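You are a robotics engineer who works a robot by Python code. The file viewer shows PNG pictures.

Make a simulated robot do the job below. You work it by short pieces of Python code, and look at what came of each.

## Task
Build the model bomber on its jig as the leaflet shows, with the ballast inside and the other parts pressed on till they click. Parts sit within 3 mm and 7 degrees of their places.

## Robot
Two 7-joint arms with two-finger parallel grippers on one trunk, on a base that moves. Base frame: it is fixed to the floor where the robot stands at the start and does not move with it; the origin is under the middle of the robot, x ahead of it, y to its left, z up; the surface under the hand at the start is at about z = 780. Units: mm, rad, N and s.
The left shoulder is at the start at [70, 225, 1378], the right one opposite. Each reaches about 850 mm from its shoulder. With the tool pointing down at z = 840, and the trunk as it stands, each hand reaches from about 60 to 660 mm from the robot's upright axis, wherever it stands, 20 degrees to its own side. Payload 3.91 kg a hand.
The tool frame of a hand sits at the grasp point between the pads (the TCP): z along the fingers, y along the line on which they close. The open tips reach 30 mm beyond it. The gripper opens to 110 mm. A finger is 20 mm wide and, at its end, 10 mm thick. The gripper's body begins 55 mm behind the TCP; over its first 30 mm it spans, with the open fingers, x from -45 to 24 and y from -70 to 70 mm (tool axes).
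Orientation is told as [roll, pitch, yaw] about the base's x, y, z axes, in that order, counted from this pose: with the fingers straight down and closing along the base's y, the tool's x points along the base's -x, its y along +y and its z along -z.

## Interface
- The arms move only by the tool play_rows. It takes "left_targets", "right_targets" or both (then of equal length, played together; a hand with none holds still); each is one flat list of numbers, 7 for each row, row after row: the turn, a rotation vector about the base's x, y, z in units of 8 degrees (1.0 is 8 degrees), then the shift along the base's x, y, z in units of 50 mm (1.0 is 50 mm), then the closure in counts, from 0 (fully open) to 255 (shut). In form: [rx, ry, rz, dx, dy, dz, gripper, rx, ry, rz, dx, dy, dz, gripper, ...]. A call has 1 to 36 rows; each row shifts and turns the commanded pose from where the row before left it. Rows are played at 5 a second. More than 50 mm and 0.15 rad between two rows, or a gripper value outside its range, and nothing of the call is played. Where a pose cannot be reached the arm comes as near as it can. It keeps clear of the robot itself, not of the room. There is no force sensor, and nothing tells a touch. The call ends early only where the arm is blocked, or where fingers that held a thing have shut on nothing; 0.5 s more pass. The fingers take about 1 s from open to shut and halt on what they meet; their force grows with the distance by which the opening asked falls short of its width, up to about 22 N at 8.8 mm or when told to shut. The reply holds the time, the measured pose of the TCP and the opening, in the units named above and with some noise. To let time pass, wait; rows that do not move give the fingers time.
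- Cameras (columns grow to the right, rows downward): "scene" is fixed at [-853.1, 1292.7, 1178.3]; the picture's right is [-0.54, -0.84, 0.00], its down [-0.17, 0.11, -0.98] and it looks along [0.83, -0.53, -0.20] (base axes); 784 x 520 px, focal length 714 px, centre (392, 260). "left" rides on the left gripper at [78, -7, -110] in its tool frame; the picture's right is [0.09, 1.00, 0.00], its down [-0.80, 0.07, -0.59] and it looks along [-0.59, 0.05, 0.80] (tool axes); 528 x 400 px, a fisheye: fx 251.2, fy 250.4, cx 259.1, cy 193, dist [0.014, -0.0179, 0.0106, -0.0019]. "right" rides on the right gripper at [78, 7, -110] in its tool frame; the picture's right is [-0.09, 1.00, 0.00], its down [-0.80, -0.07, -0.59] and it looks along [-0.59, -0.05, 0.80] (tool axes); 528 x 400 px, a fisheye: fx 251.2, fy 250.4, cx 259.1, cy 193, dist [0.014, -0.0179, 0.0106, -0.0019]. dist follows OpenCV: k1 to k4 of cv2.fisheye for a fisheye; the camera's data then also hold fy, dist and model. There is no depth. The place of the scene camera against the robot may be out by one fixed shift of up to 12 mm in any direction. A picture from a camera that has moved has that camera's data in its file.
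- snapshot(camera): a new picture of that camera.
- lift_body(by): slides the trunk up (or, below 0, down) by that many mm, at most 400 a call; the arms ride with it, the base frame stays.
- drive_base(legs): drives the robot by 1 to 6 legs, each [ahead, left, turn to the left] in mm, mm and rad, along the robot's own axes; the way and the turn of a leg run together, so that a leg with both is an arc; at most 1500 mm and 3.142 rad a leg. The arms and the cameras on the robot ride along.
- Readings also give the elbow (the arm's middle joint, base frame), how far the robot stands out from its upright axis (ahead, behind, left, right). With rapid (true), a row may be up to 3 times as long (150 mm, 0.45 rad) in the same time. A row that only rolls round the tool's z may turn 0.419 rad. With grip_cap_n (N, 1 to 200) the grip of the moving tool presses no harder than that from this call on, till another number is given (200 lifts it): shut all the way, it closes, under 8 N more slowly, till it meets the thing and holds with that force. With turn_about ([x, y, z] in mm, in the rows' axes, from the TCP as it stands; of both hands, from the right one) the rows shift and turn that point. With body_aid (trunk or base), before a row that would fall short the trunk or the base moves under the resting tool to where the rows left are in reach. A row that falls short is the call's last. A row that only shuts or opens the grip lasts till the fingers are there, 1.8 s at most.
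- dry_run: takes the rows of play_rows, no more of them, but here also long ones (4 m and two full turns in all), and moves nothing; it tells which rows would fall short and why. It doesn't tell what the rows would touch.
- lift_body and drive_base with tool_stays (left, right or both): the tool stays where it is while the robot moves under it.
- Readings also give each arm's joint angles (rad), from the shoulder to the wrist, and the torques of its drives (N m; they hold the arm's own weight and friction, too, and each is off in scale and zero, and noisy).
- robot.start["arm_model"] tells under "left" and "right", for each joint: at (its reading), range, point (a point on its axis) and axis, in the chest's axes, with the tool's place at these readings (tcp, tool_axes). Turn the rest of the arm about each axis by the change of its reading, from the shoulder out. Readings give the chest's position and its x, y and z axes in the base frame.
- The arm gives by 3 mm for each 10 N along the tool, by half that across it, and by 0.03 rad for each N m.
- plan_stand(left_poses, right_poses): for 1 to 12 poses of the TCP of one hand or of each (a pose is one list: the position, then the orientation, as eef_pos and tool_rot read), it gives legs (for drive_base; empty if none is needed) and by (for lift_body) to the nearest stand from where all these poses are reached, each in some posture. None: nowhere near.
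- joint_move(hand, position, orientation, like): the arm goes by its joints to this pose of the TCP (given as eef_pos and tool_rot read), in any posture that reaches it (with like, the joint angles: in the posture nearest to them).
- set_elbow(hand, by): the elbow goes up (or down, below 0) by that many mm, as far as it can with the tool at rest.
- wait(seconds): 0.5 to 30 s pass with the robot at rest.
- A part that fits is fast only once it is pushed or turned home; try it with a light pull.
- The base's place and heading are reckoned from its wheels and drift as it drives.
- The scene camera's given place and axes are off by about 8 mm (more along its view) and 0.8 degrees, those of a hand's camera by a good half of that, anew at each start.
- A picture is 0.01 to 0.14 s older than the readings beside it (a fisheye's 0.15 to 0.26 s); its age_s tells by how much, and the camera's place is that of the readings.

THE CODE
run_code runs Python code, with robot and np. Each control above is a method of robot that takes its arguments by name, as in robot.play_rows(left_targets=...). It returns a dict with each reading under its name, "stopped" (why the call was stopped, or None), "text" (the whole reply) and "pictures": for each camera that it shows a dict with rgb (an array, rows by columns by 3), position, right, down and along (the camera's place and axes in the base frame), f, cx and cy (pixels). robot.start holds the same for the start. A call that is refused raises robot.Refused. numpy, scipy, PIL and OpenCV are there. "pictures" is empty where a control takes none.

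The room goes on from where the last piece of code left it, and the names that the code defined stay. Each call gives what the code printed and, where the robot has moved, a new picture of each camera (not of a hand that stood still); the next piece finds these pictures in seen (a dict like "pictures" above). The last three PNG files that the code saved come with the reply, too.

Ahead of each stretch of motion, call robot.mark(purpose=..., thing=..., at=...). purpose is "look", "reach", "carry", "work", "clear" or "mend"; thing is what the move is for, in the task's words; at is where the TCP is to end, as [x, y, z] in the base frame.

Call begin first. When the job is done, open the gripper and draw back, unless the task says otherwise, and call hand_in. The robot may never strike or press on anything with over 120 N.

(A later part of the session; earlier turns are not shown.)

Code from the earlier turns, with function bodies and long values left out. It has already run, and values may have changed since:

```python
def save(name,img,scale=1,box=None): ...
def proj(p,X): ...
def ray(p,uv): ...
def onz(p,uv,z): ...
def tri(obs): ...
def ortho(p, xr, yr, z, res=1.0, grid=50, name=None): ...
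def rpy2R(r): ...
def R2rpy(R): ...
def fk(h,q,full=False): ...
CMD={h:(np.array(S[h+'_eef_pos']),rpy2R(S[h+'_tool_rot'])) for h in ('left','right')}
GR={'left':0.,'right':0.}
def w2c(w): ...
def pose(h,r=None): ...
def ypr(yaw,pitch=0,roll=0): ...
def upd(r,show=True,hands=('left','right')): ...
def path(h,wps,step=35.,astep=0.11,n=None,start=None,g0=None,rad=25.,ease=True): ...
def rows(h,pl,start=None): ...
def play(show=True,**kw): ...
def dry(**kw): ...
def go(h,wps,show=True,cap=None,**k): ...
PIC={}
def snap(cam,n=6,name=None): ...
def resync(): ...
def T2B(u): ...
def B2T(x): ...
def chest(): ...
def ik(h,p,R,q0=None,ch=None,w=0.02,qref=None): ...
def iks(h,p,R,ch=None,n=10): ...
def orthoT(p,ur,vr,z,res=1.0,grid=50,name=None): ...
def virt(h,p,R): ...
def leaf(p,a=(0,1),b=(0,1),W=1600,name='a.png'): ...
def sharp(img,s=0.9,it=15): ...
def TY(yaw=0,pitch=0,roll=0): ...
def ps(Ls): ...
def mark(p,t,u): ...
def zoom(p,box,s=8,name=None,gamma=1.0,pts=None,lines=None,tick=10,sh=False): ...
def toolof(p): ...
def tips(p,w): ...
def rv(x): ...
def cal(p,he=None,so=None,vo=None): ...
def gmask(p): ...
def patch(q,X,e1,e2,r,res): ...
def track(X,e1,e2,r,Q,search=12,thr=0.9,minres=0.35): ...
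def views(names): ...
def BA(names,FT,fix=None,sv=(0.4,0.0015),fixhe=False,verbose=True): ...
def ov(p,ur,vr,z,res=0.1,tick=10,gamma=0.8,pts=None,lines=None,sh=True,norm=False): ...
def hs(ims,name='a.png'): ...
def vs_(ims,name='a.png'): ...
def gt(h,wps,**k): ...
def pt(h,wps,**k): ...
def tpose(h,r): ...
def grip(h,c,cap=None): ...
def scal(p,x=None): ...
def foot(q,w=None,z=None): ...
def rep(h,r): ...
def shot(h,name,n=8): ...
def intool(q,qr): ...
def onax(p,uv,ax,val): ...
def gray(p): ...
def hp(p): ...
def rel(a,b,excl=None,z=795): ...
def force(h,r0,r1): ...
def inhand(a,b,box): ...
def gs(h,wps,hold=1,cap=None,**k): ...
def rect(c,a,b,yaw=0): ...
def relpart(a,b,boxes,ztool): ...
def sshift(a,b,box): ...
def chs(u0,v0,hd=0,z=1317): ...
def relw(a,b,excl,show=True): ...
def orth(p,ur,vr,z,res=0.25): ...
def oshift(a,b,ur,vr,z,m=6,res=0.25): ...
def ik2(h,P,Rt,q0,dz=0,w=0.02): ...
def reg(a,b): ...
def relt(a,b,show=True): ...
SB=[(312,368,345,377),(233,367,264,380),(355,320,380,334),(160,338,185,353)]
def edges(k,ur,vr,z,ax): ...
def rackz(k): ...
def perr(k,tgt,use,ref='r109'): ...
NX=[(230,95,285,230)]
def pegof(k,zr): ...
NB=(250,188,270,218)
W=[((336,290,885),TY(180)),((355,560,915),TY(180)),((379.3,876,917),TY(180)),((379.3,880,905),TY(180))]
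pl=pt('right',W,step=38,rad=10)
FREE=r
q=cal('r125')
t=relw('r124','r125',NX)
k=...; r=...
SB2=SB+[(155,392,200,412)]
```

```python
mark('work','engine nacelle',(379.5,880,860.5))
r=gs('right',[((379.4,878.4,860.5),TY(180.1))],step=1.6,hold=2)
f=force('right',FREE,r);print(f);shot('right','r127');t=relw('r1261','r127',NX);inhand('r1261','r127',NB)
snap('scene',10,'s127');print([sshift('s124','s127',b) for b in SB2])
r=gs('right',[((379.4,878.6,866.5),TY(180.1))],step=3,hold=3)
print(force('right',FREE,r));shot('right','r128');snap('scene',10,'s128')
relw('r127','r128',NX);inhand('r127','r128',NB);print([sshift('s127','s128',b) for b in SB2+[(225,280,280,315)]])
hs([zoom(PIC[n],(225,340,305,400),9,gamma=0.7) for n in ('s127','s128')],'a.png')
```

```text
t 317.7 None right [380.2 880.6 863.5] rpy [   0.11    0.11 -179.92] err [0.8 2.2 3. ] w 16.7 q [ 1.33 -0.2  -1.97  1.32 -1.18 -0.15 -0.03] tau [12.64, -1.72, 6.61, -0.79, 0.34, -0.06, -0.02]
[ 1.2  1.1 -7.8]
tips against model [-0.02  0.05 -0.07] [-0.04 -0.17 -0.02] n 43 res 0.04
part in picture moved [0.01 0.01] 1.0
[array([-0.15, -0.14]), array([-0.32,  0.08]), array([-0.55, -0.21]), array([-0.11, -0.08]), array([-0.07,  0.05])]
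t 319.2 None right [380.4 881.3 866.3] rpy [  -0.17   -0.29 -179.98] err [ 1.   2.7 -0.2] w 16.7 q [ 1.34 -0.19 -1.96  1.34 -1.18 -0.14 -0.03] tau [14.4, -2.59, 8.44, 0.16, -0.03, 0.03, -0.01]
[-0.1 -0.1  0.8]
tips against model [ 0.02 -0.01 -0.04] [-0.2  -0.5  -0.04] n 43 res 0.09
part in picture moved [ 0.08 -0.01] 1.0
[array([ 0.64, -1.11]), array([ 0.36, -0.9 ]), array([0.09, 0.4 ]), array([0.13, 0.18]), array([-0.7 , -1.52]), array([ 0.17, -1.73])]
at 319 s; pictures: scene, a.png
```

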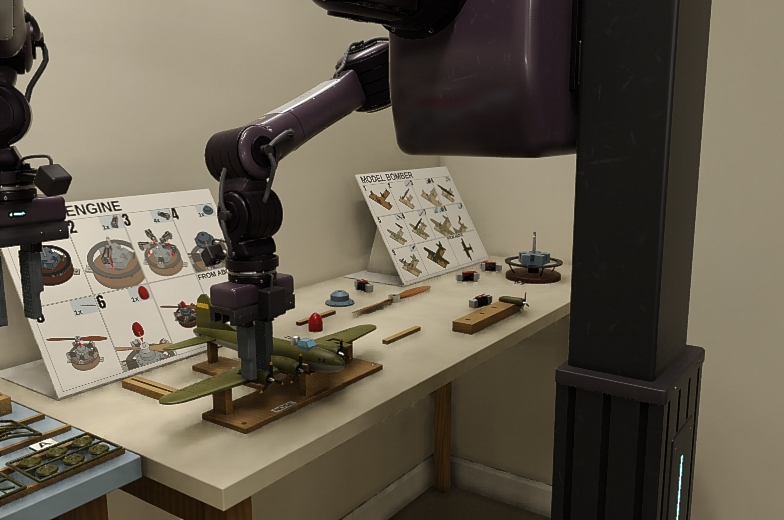

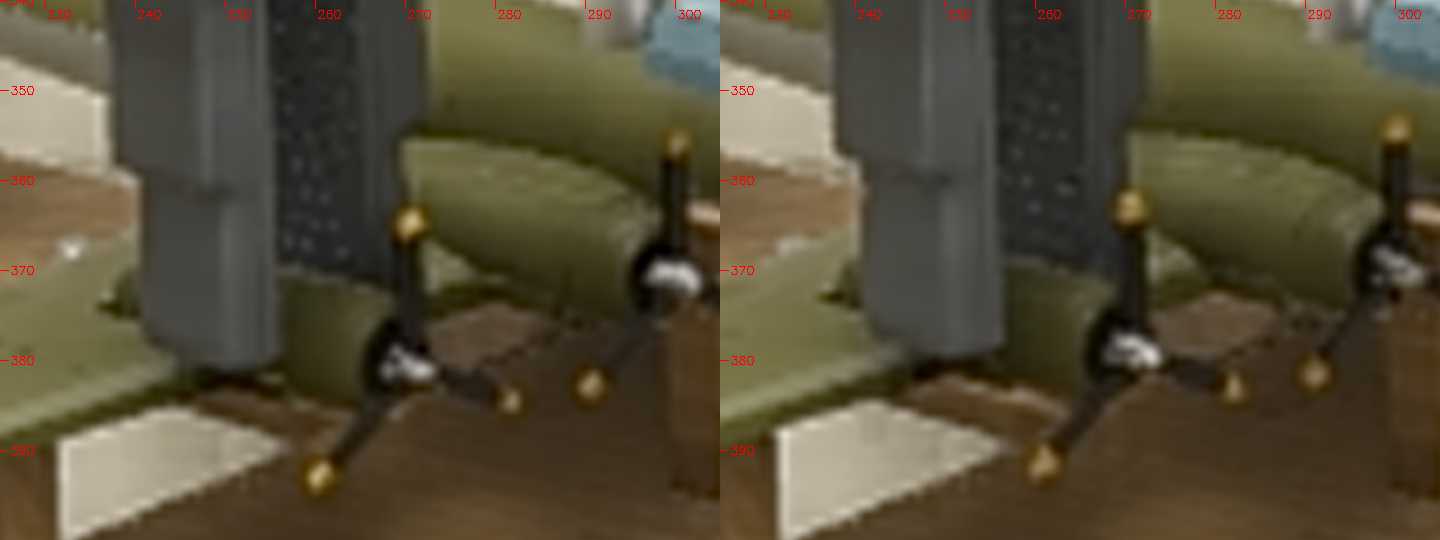

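```python
r=gs('right',[((379.4,878.6,863.2),TY(180.1))],step=4,hold=1)
mark('clear','engine nacelle',(379.5,880,912))
r=grip('right',w2c(24))
play(False,right=pt('right',[((379.5,879,884),TY(180))],step=11))
mark('reach','engine nacelle',(333,194.5,834.5))
W=[((379.5,879,915),TY(180),w2c(26)),((371,740,915),TY(180)),((333,196,887),TY(180)),((332.5,192.3,865),TY(180))]
pl=pt('right',W,step=38,rad=10);print([B2T(p[0]).round(0).tolist() for p in pl[:3]+pl[-3:]])
d=dry(right=pt('right',W+[((332.5,192.3,833),TY(180))],step=38,rad=10))
if 'every row' in d['text']:
    play(False,right=pl)
    r=gs('right',[((332.5,192.3,834.5),TY(180))],step=10,hold=3)
    shot('right','r129');snap('scene',10,'s129');q=cal('r129');print(q['t']);zr=rackz('r129');print([sshift('s122','s129',b) for b in SB2])
    hs([ov('r129',(285,380),(161,228),zr+4.5,0.1,lines=foot(q),tick=5),zoom(PIC['s129'],(225,325,310,400),10,gamma=0.7)],'a.png')
```

```text
t 319.9 None right [381.  882.  863.3] rpy [  0.11   0.   179.96] err [1.6 3.4 0.1] w 16.7 q [ 1.33 -0.2  -1.97  1.33 -1.18 -0.15 -0.03] tau [12.8, -1.71, 7.62, 0.67, 0.14, 0.28, 0.02]
t 320.7 None right [380.  881.7 863.7] rpy [   0.23    0.06 -179.58] err [0.6 3.1 0.5] w 23.7 q [ 1.33 -0.2  -1.97  1.33 -1.18 -0.15 -0.03] tau [13.95, -2.57, 8.25, 0.23, 0.1, 0.22, -0.09]
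[[379.0, 879.0, 901.0], [378.0, 859.0, 915.0], [376.0, 822.0, 915.0], [335.0, 224.0, 888.0], [333.0, 196.0, 881.0], [332.0, 192.0, 865.0]]
every row is in reach
t 328.9 None right [334.5 193.4 834.5] rpy [   0.     -0.17 -179.92] err [2.  1.1 0. ] w 26.9 q [ 1.38  1.5  -2.16  1.44 -0.8   0.08 -1.6 ] tau [7.11, 3.69, 6.84, -1.59, 0.1, 0.1, -0.03]
[334.17513312 192.68188592 834.87233809]
r129 rack ends 389.9 166.0 top 802.59 tips above rack 2.28 rear edge 366.9
[array([-0.16, -0.24]), array([-0.88,  0.34]), array([-1.09, -0.16]), array([-0.04,  0.01]), array([0.3 , 0.21])]
at 329 s; pictures: scene, right, a.png
```

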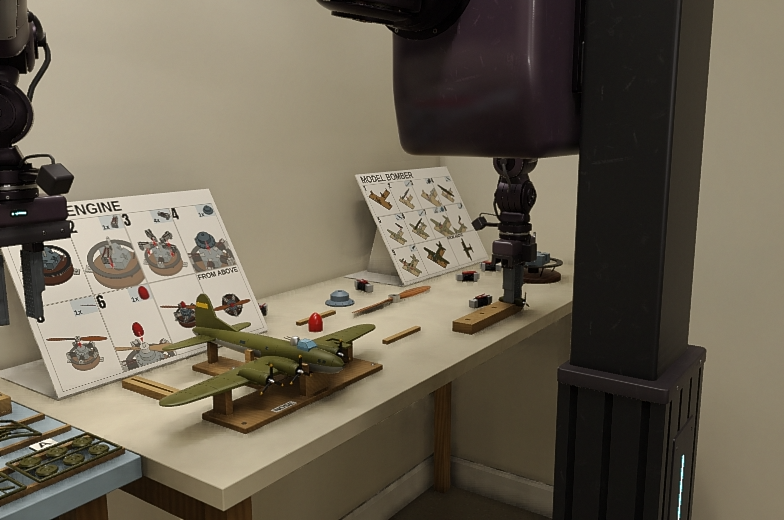

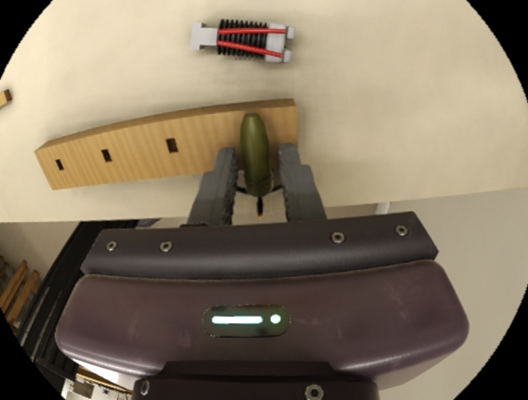

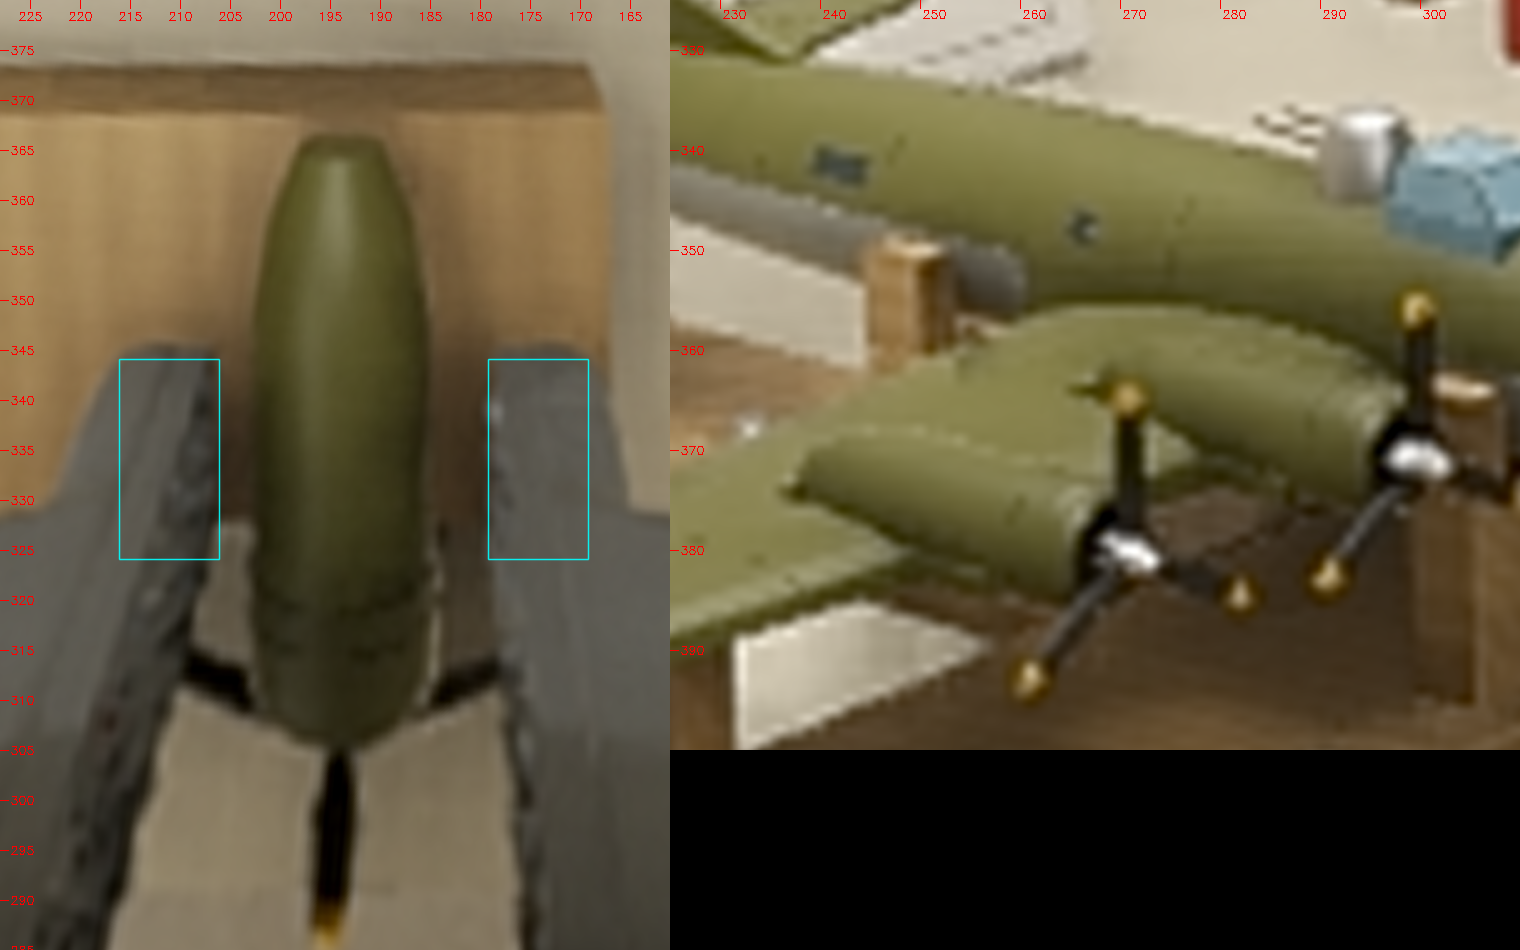

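```python
r=gs('right',[((331.3,193.3,834.4),TY(180),w2c(22))],step=10,hold=0)
r=grip('right',255);shot('right','r130');zr=rackz('r130');inhand('r107','r130',(246,112,268,190));inhand('r107','r130',NB)
print(pegof('r130',801.3),cal('r130')['t'])
hs([zoom(PIC[n],(225,95,295,225),7) for n in ('r107','r130')],'b.png')
```

```text
t 329.7 None right [333.6 194.3 835.4] rpy [  -0.11   -0.17 -179.92] err [2.3 1.  1. ] w 21.6 q [ 1.38  1.51 -2.16  1.45 -0.8   0.07 -1.6 ] tau [6.22, 2.82, 6.63, -1.62, 0.13, 0.17, -0.02]
t 330.5 None right [334.  194.3 835.5] rpy [ -0.17  -0.23 179.85] err [2.7 1.  1.1] w 16.8 q [ 1.38  1.5  -2.16  1.45 -0.8   0.07 -1.6 ] tau [6.79, 3.39, 6.66, -1.02, 0.09, 0.16, -0.05]
r130 rack ends 390.1 165.8 top 802.86 tips above rack 2.51 rear edge 367.5
part in picture moved [-0.36 -0.1 ] 0.94
part in picture moved [-0.14 -0.04] 0.96
[15.30543553  0.         34.06326342] [332.99456447 194.05273939 835.36326342]
at 331 s; pictures: scene, right, b.png
```

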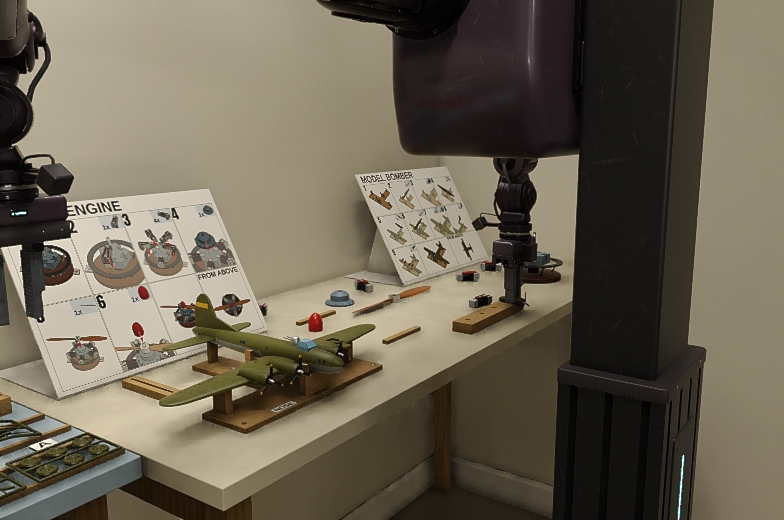

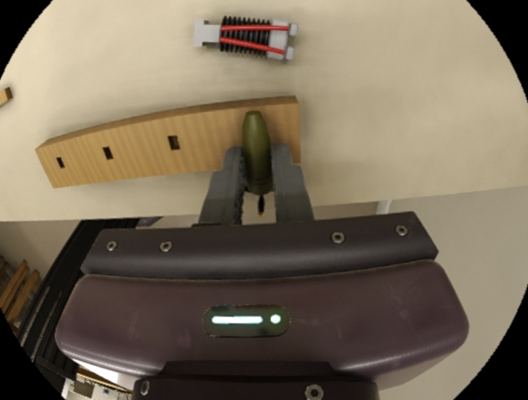

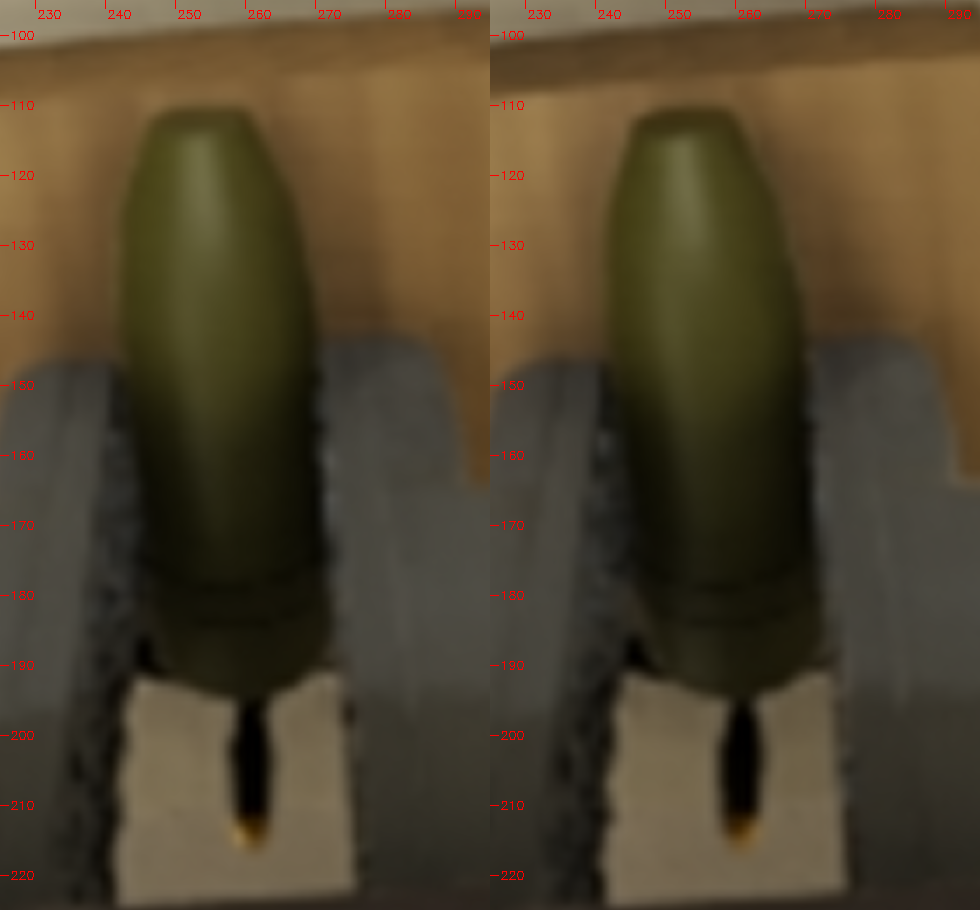

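```python
mark('carry','engine nacelle',(380.5,691.8,864))
r=gs('right',[((331.5,193.3,850),TY(180))],step=7,hold=0)
W=[((336,235,885),TY(180)),((379.8,686,895),TY(180.4)),((379.8,690.4,888),TY(180.4)),((379.8,690.4,872),TY(180.4))]
pl=pt('right',W,step=36,rad=10);print([B2T(p[0]).round(0).tolist() for p in pl[:3]+pl[-4:]])
r=rep('right',play(False,right=pl+[pl[-1]]*4));FREE=r
shot('right','r131');snap('scene',10,'s131');q=cal('r131');print(q['t'],q['position']);inhand('r130','r131',NB)
vs_([ov('r131',(340,425),(670,905),830,0.16)],'a.png')
hs([ov('r131',(355,425),(667,717),z,0.1,tick=5) for z in (834,q['t'][2]-33.3)],'b.png')
```

```text
t 331.6 None right [332.7 195.  849.6] rpy [ -0.17  -0.23 179.85] err [ 1.2  1.7 -0.4] w 16.8 q [ 1.41  1.54 -2.13  1.48 -0.86  0.06 -1.62] tau [6.73, 3.08, 7.42, -1.06, 0.15, 0.06, -0.08]
[[333.0, 205.0, 860.0], [335.0, 228.0, 879.0], [338.0, 260.0, 886.0], [374.0, 631.0, 894.0], [378.0, 665.0, 895.0], [380.0, 689.0, 887.0], [380.0, 690.0, 872.0]]
t 336.5 None right [380.9 692.3 870.7] rpy [   0.06    0.   -179.63] err [ 1.1  1.9 -1.3] w 16.8 q [ 1.3   0.45 -1.9   1.84 -1.2  -0.35 -0.23] tau [13.46, 0.39, 7.86, 1.97, 0.17, 0.06, 0.01]
[381.00429731 692.25849995 870.53930544] [458.53948578 684.60118414 984.31175712]
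part in picture moved [-0.08  0.08] 0.97
at 337 s; pictures: scene, right, a.png, b.png
```

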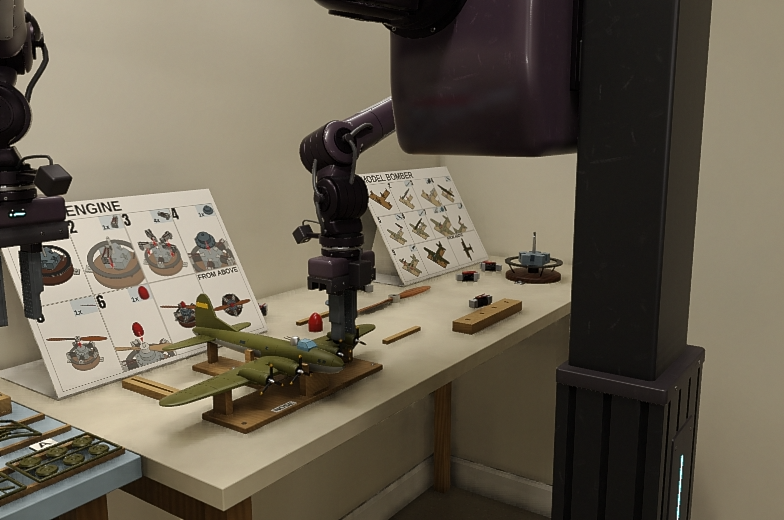

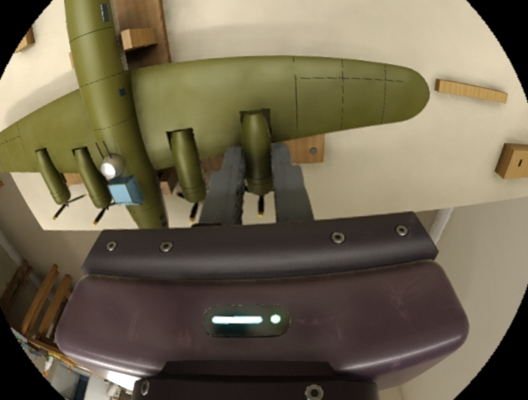

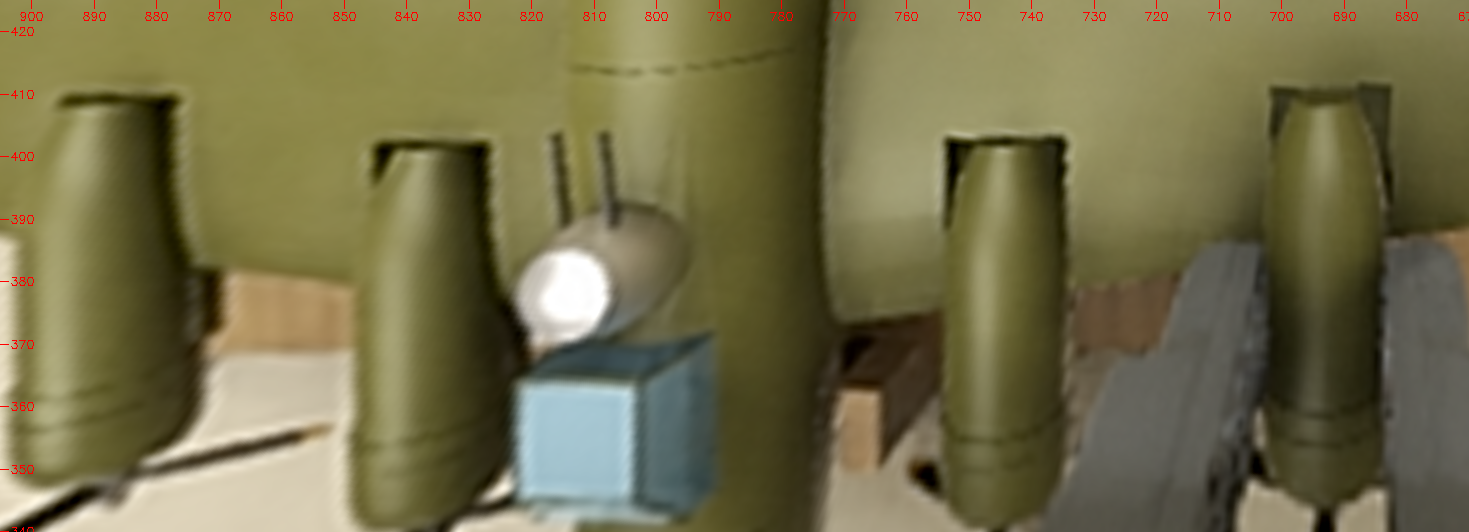

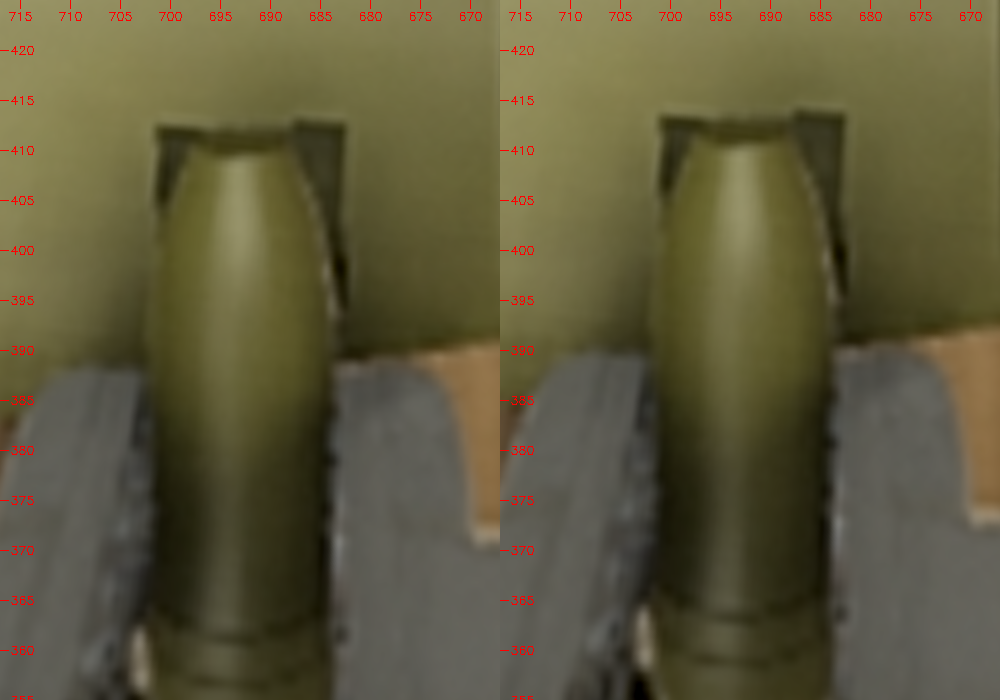

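```python
for i,z in enumerate((869.8,867,864.2)):
    r=gs('right',[((379.1,690.2,z),TY(180.5))],step=3,hold=2)
    f=force('right',FREE,r);print(f);k='r132%d'%i;shot('right',k);t=relw('r131',k,NX);inhand('r131',k,NB)
    if abs(f[2])>3 or (i==0 and (abs(t[0]+0.7)>0.7 or abs(t[1]+0.2)>0.7)): break
snap('scene',10,'s132');SB3=[(312,368,345,377),(233,367,264,380),(160,338,185,353),(155,392,200,412),(358,320,380,336)];print([sshift('s131','s132',b) for b in SB3])
hs([zoom(PIC[n],(225,95,295,225),7) for n in ('r127',k)],'a.png');KL=k
```

```text
t 337.2 None right [380.3 692.5 868.9] rpy [   0.06    0.   -179.63] err [ 1.2  2.3 -0.9] w 16.8 q [ 1.3   0.45 -1.9   1.83 -1.19 -0.35 -0.23] tau [12.96, 0.56, 7.45, 1.76, 0.13, 0.19, -0.1]
[-0.2 -0.1 -1.4]
tips against model [-1.91 -0.59 -1.55] [-0.07  0.3   0.17] n 37 res 0.18
part in picture moved [-0.05 -0.06] 0.99
[array([0.01, 0.03]), array([ 0. , -0.1]), array([-0.02, -0.06]), array([-0.26, -0.2 ]), array([0.32, 0.13])]
at 337 s; pictures: scene, a.png
```

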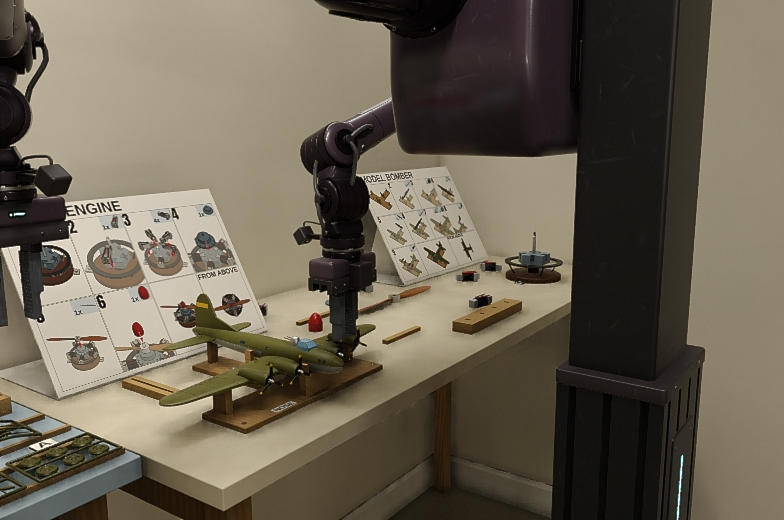

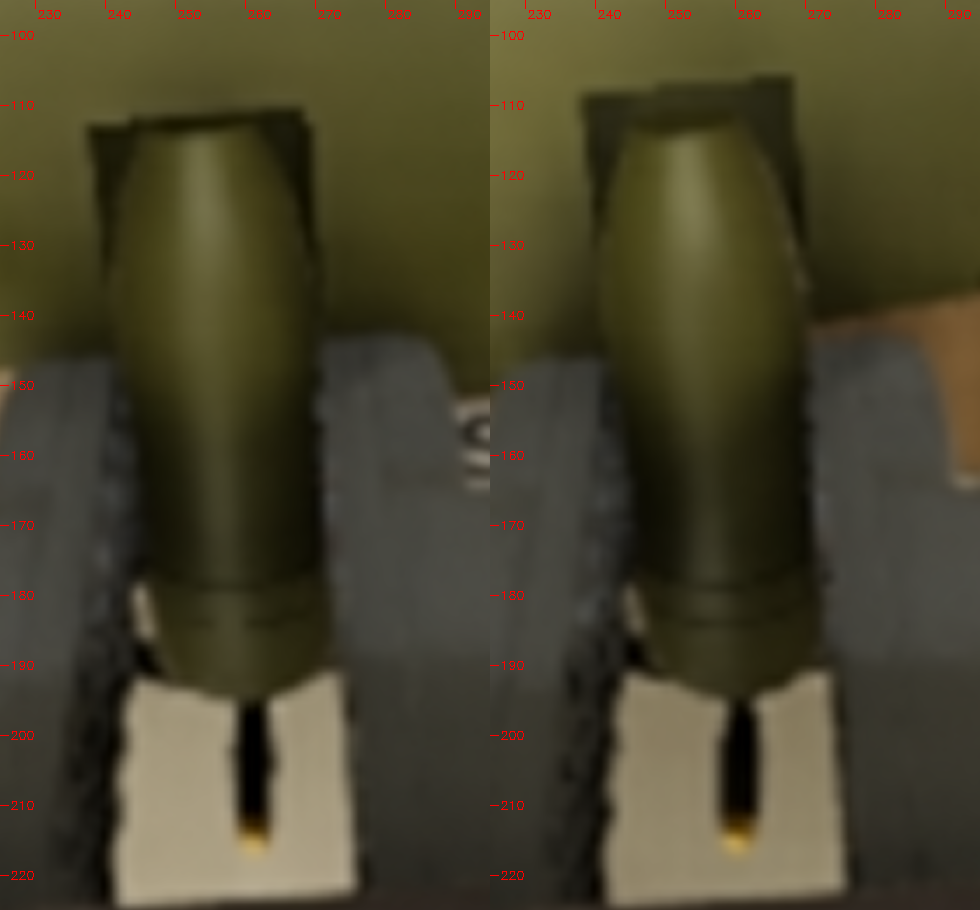

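```python
for i,z in enumerate((869.5,866.8,864.2)):
    r=gs('right',[((379.8,690.4,z),TY(180.5))],step=3,hold=2)
    f=force('right',FREE,r);print(f);k='r133%d'%i;shot('right',k);t=relw('r131',k,NX);inhand('r131',k,NB)
    if abs(f[2])>3.5 or (i==0 and (abs(t[0]+0.7)>0.65 or abs(t[1]+0.2)>0.65)): break
snap('scene',10,'s133');print([sshift('s131','s133',b) for b in SB3])
hs([zoom(PIC[n],(225,95,295,225),7) for n in ('r127',k)],'a.png');KL=k
```

```text
t 337.9 None right [380.2 692.3 868.7] rpy [   0.06    0.   -179.63] err [ 0.4  1.9 -0.8] w 16.8 q [ 1.3   0.45 -1.9   1.83 -1.19 -0.35 -0.23] tau [13.39, 0.08, 7.65, 1.85, 0.05, 0.19, -0.04]
[-0.4 -0.2 -0.1]
tips against model [-1.76 -1.08 -2.14] [0.11 1.03 0.19] n 37 res 0.15
part in picture moved [-0.05 -0.04] 0.99
[array([0.02, 0.08]), array([-0.03, -0.11]), array([-0.04, -0.09]), array([-0.49, -0.28]), array([0.61, 0.22])]
at 338 s; pictures: scene, a.png
```

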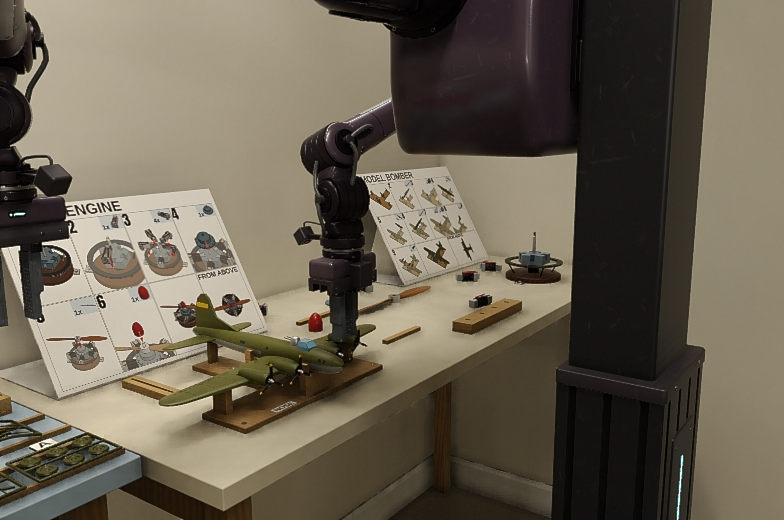

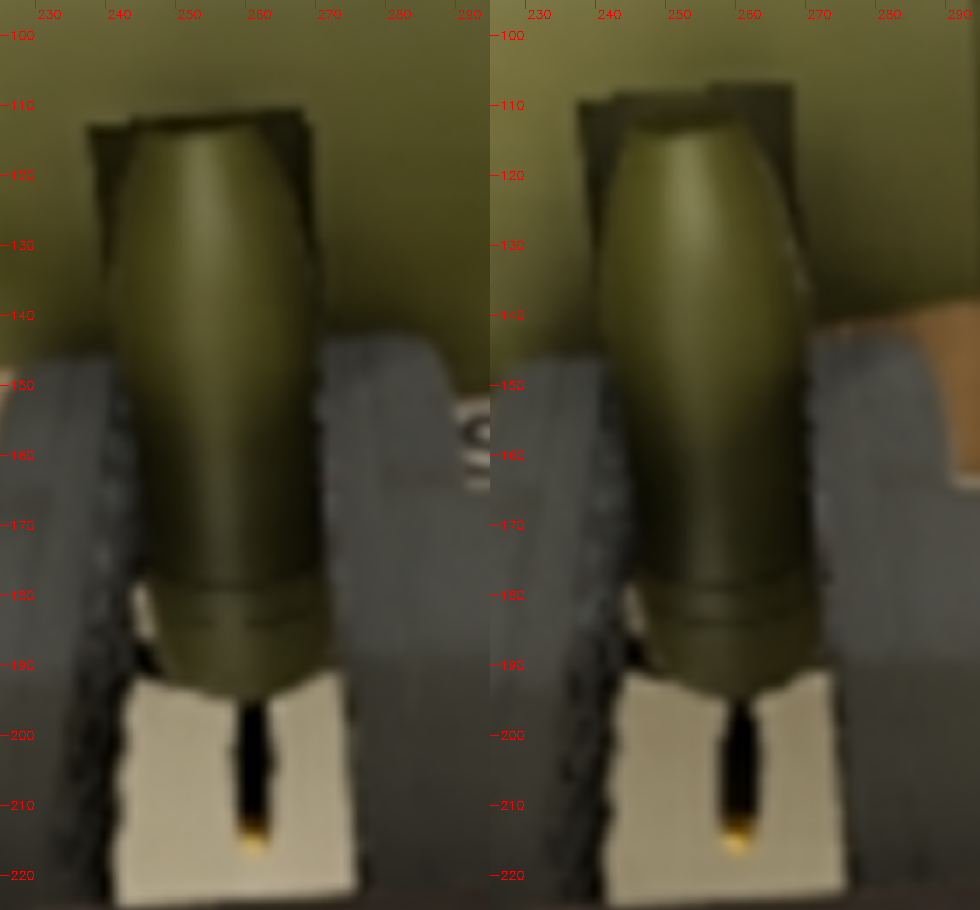

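```python
r=gs('right',[((380.5,690.9,869.9),TY(180.5))],step=3,hold=3)
f=force('right',FREE,r);print(f);shot('right','r134');t=relw('r131','r134',NX);q=cal('r134');print(q['t'])
snap('scene',10,'s134');print([sshift('s131','s134',b) for b in SB3])
hs([ov(k,(375,425),(672,712),834,0.1,tick=5) for k in ('r131','r1330','r134')],'b.png')
```

```text
t 338.8 None right [381.6 693.3 868.5] rpy [   0.06   -0.11 -179.63] err [ 1.1  2.4 -1.4] w 16.8 q [ 1.3   0.45 -1.9   1.83 -1.19 -0.35 -0.23] tau [14.22, 0.15, 7.86, 1.78, 0.11, 0.11, -0.05]
[ 0.2 -0.3  0.8]
tips against model [-0.59 -0.13 -2.49] [-0.01  0.15  0.22] n 37 res 0.1
[381.62549844 693.08270002 868.85335045]
[array([-0.01,  0.07]), array([-0.04,  0.01]), array([-0.02, -0.06]), array([-0.3 , -0.13]), array([0.36, 0.09])]
at 339 s; pictures: scene, b.png
```

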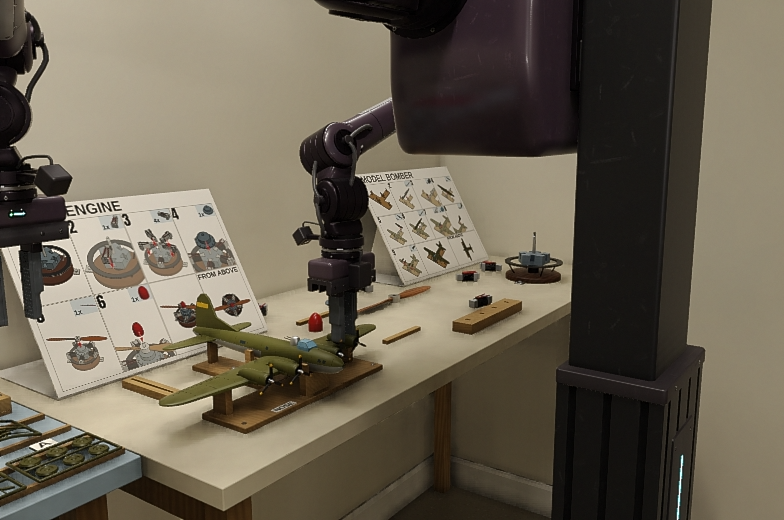

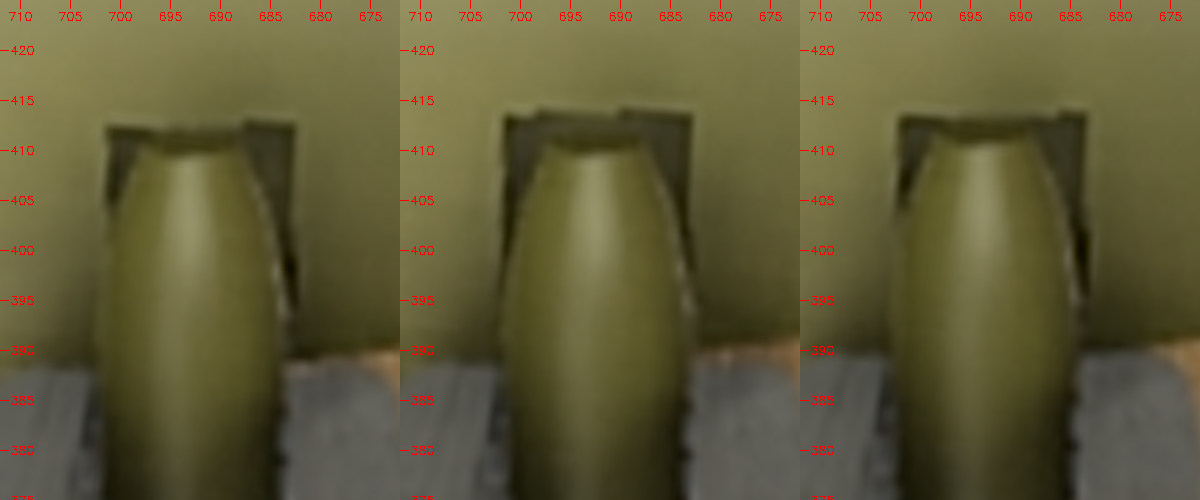

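```python
for i,z in enumerate((867,864.2,861.3)):
    if i==2: mark('work','engine nacelle',(380.5,692,861.3))
    r=gs('right',[((380.4,690.7,z),TY(180.5))],step=3,hold=2)
    f=force('right',FREE,r);print(f);k='r135%d'%i;shot('right',k);t=relw('r134',k,NX);inhand('r134',k,NB)
    if i<2 and t[2]>(-1.8,-3.2)[i]: break
snap('scene',10,'s135');print([sshift('s131','s135',b) for b in SB3])
hs([zoom(PIC[n],(225,95,295,225),7) for n in ('r127',k)],'a.png');KL=k
```

```text
t 339.5 None right [380.4 693.6 865.9] rpy [   0.06    0.   -179.63] err [-0.   2.9 -1.1] w 16.8 q [ 1.29  0.45 -1.9   1.82 -1.19 -0.35 -0.23] tau [13.58, 0.45, 7.88, 2.08, 0.16, 0.11, -0.03]
[-0.2 -0.1  0.5]
tips against model [-0.6  -0.22 -2.59] [ 0.04 -0.29 -0.16] n 44 res 0.15
part in picture moved [-0.02 -0.02] 1.0
t 340.2 None right [381.8 693.9 865.7] rpy [   0.06    0.   -179.63] err [1.4 3.2 1.5] w 16.8 q [ 1.29  0.45 -1.9   1.82 -1.19 -0.36 -0.24] tau [13.67, -0.06, 7.65, 1.87, 0.18, 0.19, -0.05]
[-0.2  0.1 -0.2]
tips against model [-0.5   0.13 -3.78] [-0.07 -0.21 -0.12] n 44 res 0.16
part in picture moved [-0.02 -0.02] 1.0
t 340.9 None right [381.1 693.1 863.6] rpy [  -0.23    0.11 -179.69] err [0.7 2.4 2.3] w 16.8 q [ 1.29  0.45 -1.9   1.82 -1.18 -0.36 -0.24] tau [11.85, -0.18, 6.56, 1.73, 0.34, 0.28, -0.01]
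[-0.7  1.  -5.3]
tips against model [-0.35 -0.42 -5.06] [ 0.07 -1.37 -0.03] n 44 res 0.22
part in picture moved [-0.05 -0.05] 1.0
[array([-0.08,  0.14]), array([-0.19, -0.05]), array([-0.03, -0.07]), array([-0.55, -0.29]), array([0.41, 0.34])]
at 341 s; pictures: scene, right, a.png
```

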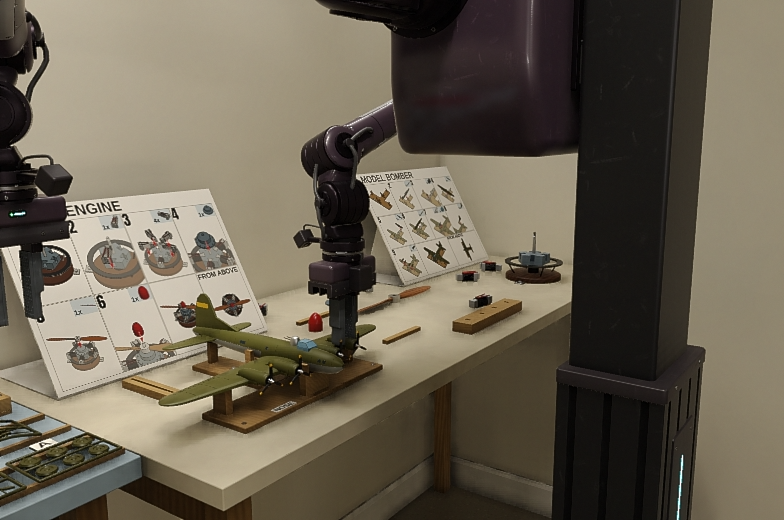

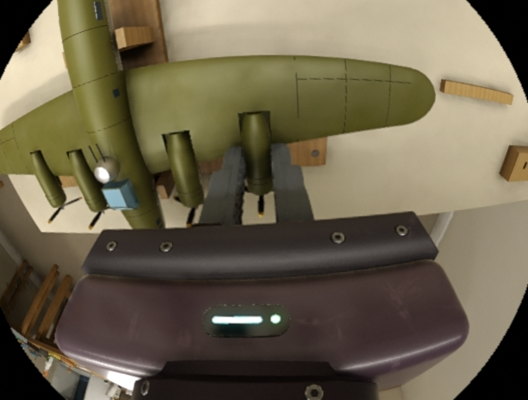

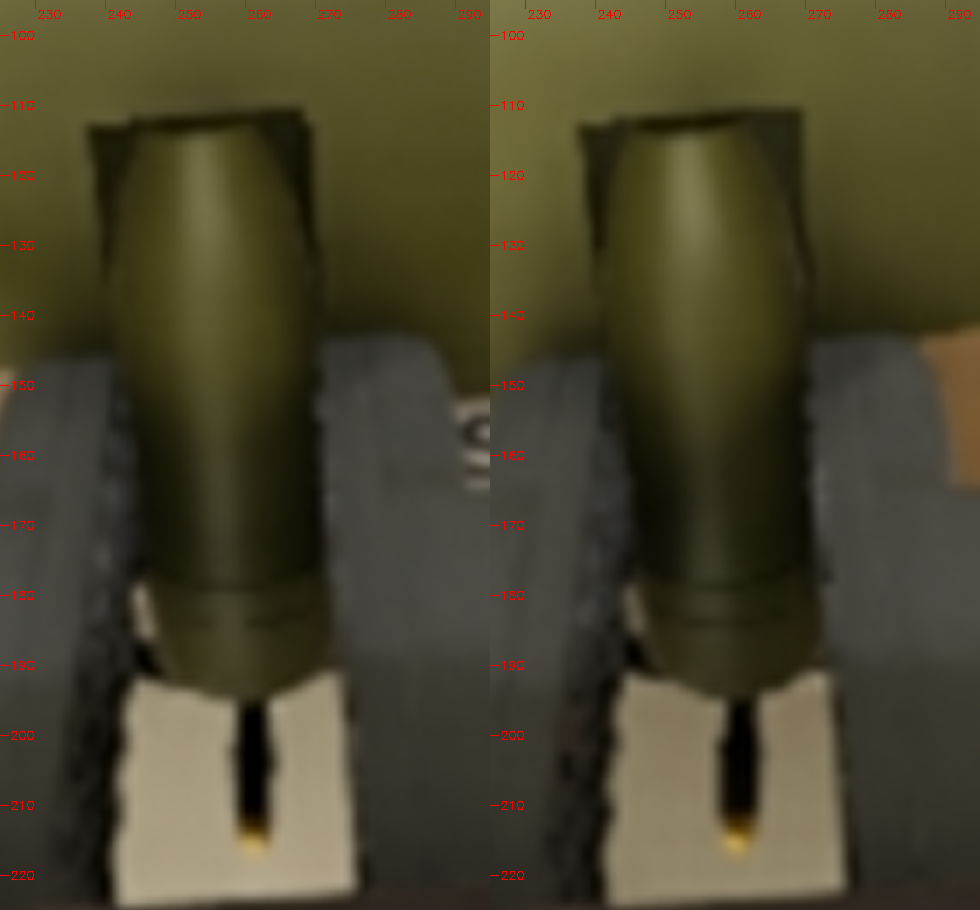

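```python
r=gs('right',[((380.4,690.7,867.8),TY(180.5))],step=3.3,hold=3)
print(force('right',FREE,r));shot('right','r136');snap('scene',10,'s136')
relw(KL,'r136',NX);inhand(KL,'r136',NB);print([sshift('s135','s136',b) for b in SB3+[(310,260,370,290)]])
```

```text
t 342.4 None right [381.6 693.  866.8] rpy [   0.06   -0.17 -179.41] err [ 1.2  2.3 -1. ] w 16.5 q [ 1.29  0.45 -1.9   1.83 -1.19 -0.35 -0.24] tau [14.27, 0.4, 7.72, 1.56, -0.16, -0.05, 0.05]
[ 0.5 -1.3  1.1]
tips against model [ 0.1  -0.03  0.03] [ 0.58 -0.39  0.1 ] n 25 res 0.11
part in picture moved [ 0.22 -0.08] 0.99
[array([ 0.5 , -1.42]), array([ 0.43, -0.24]), array([-0.15, -0.13]), array([0.71, 0.59]), array([ 0.01, -2.55]), array([-0.27, -2.19])]
at 342 s; pictures: scene, right
```

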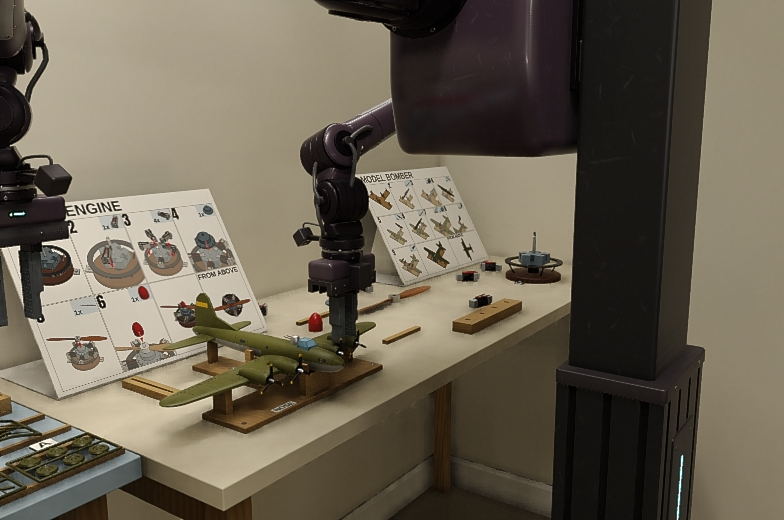

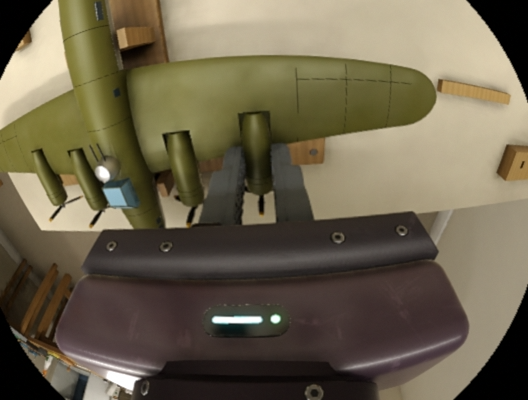

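```python
r=gs('right',[((380.4,690.7,863.8),TY(180.4))],step=4,hold=1)
mark('clear','engine nacelle',(410,610,985))
r=grip('right',w2c(24))
play(False,right=pt('right',[((380.4,690.7,886),TY(180.2))],step=11))
pr=pt('right',[((381,690,925),TY(180),w2c(45)),((410,610,985),TY(180),0)],step=22,rad=12)
d=dry(right=pr)
if 'every row' in d['text']:
    pr+=[pr[-1]]*2;g0=GR['left'];plf=[(CMD['left'][0],CMD['left'][1],g) for g in np.linspace(g0,0,len(pr)-2).tolist()+[0,0]]
    r=rep('right',play(False,right=pr,left=plf));print(r['left_gripper_width'])
shot('right','r137');snap('scene',24,'s137');print([sshift('s99','s137',b) for b in SB3]);print([sshift('s131','s137',b) for b in SB3])
zoom(PIC['s137'],(145,280,395,440),6,'a.png',gamma=0.75,sh=True)
hs([ov('r137',(280,640),(560,1010),835,0.4,tick=50)],'b.png')
```

```text
t 342.9 None right [380.4 692.2 865. ] rpy [  -0.06   -0.17 -179.46] err [0.  1.5 1.2] w 16.5 q [ 1.29  0.45 -1.9   1.82 -1.18 -0.36 -0.24] tau [13.02, -0.42, 7.45, 1.22, 0.37, -0.1, 0.01]
t 343.7 None right [382.3 691.6 863.2] rpy [  -0.06   -0.17 -179.46] err [ 1.9  0.9 -0.6] w 23.2 q [ 1.29  0.45 -1.9   1.82 -1.18 -0.35 -0.25] tau [13.63, -0.49, 7.9, 2.0, 0.05, 0.05, 0.01]
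every row is in reach
t 347.6 None right [410.5 612.5 983.3] rpy [   0.06    0.   -179.92] err [ 0.5  2.5 -1.7] w 109.4 q [ 1.67  0.74 -1.93  2.08 -1.28 -0.08 -0.26] tau [13.43, -0.37, 8.05, -0.34, 0.13, 0.12, -0.02]
109.9
[array([-0.35, -0.16]), array([-0.77,  0.34]), array([-0.12, -0.13]), array([-0.78, -0.31]), array([ 0.26, -0.14])]
[array([ 0.1 , -0.21]), array([ 0.19, -0.1 ]), array([-0.02, -0.03]), array([-0.1 , -0.15]), array([ 0.33, -0.08])]
at 348 s; pictures: scene, right, left, a.png, b.png
```

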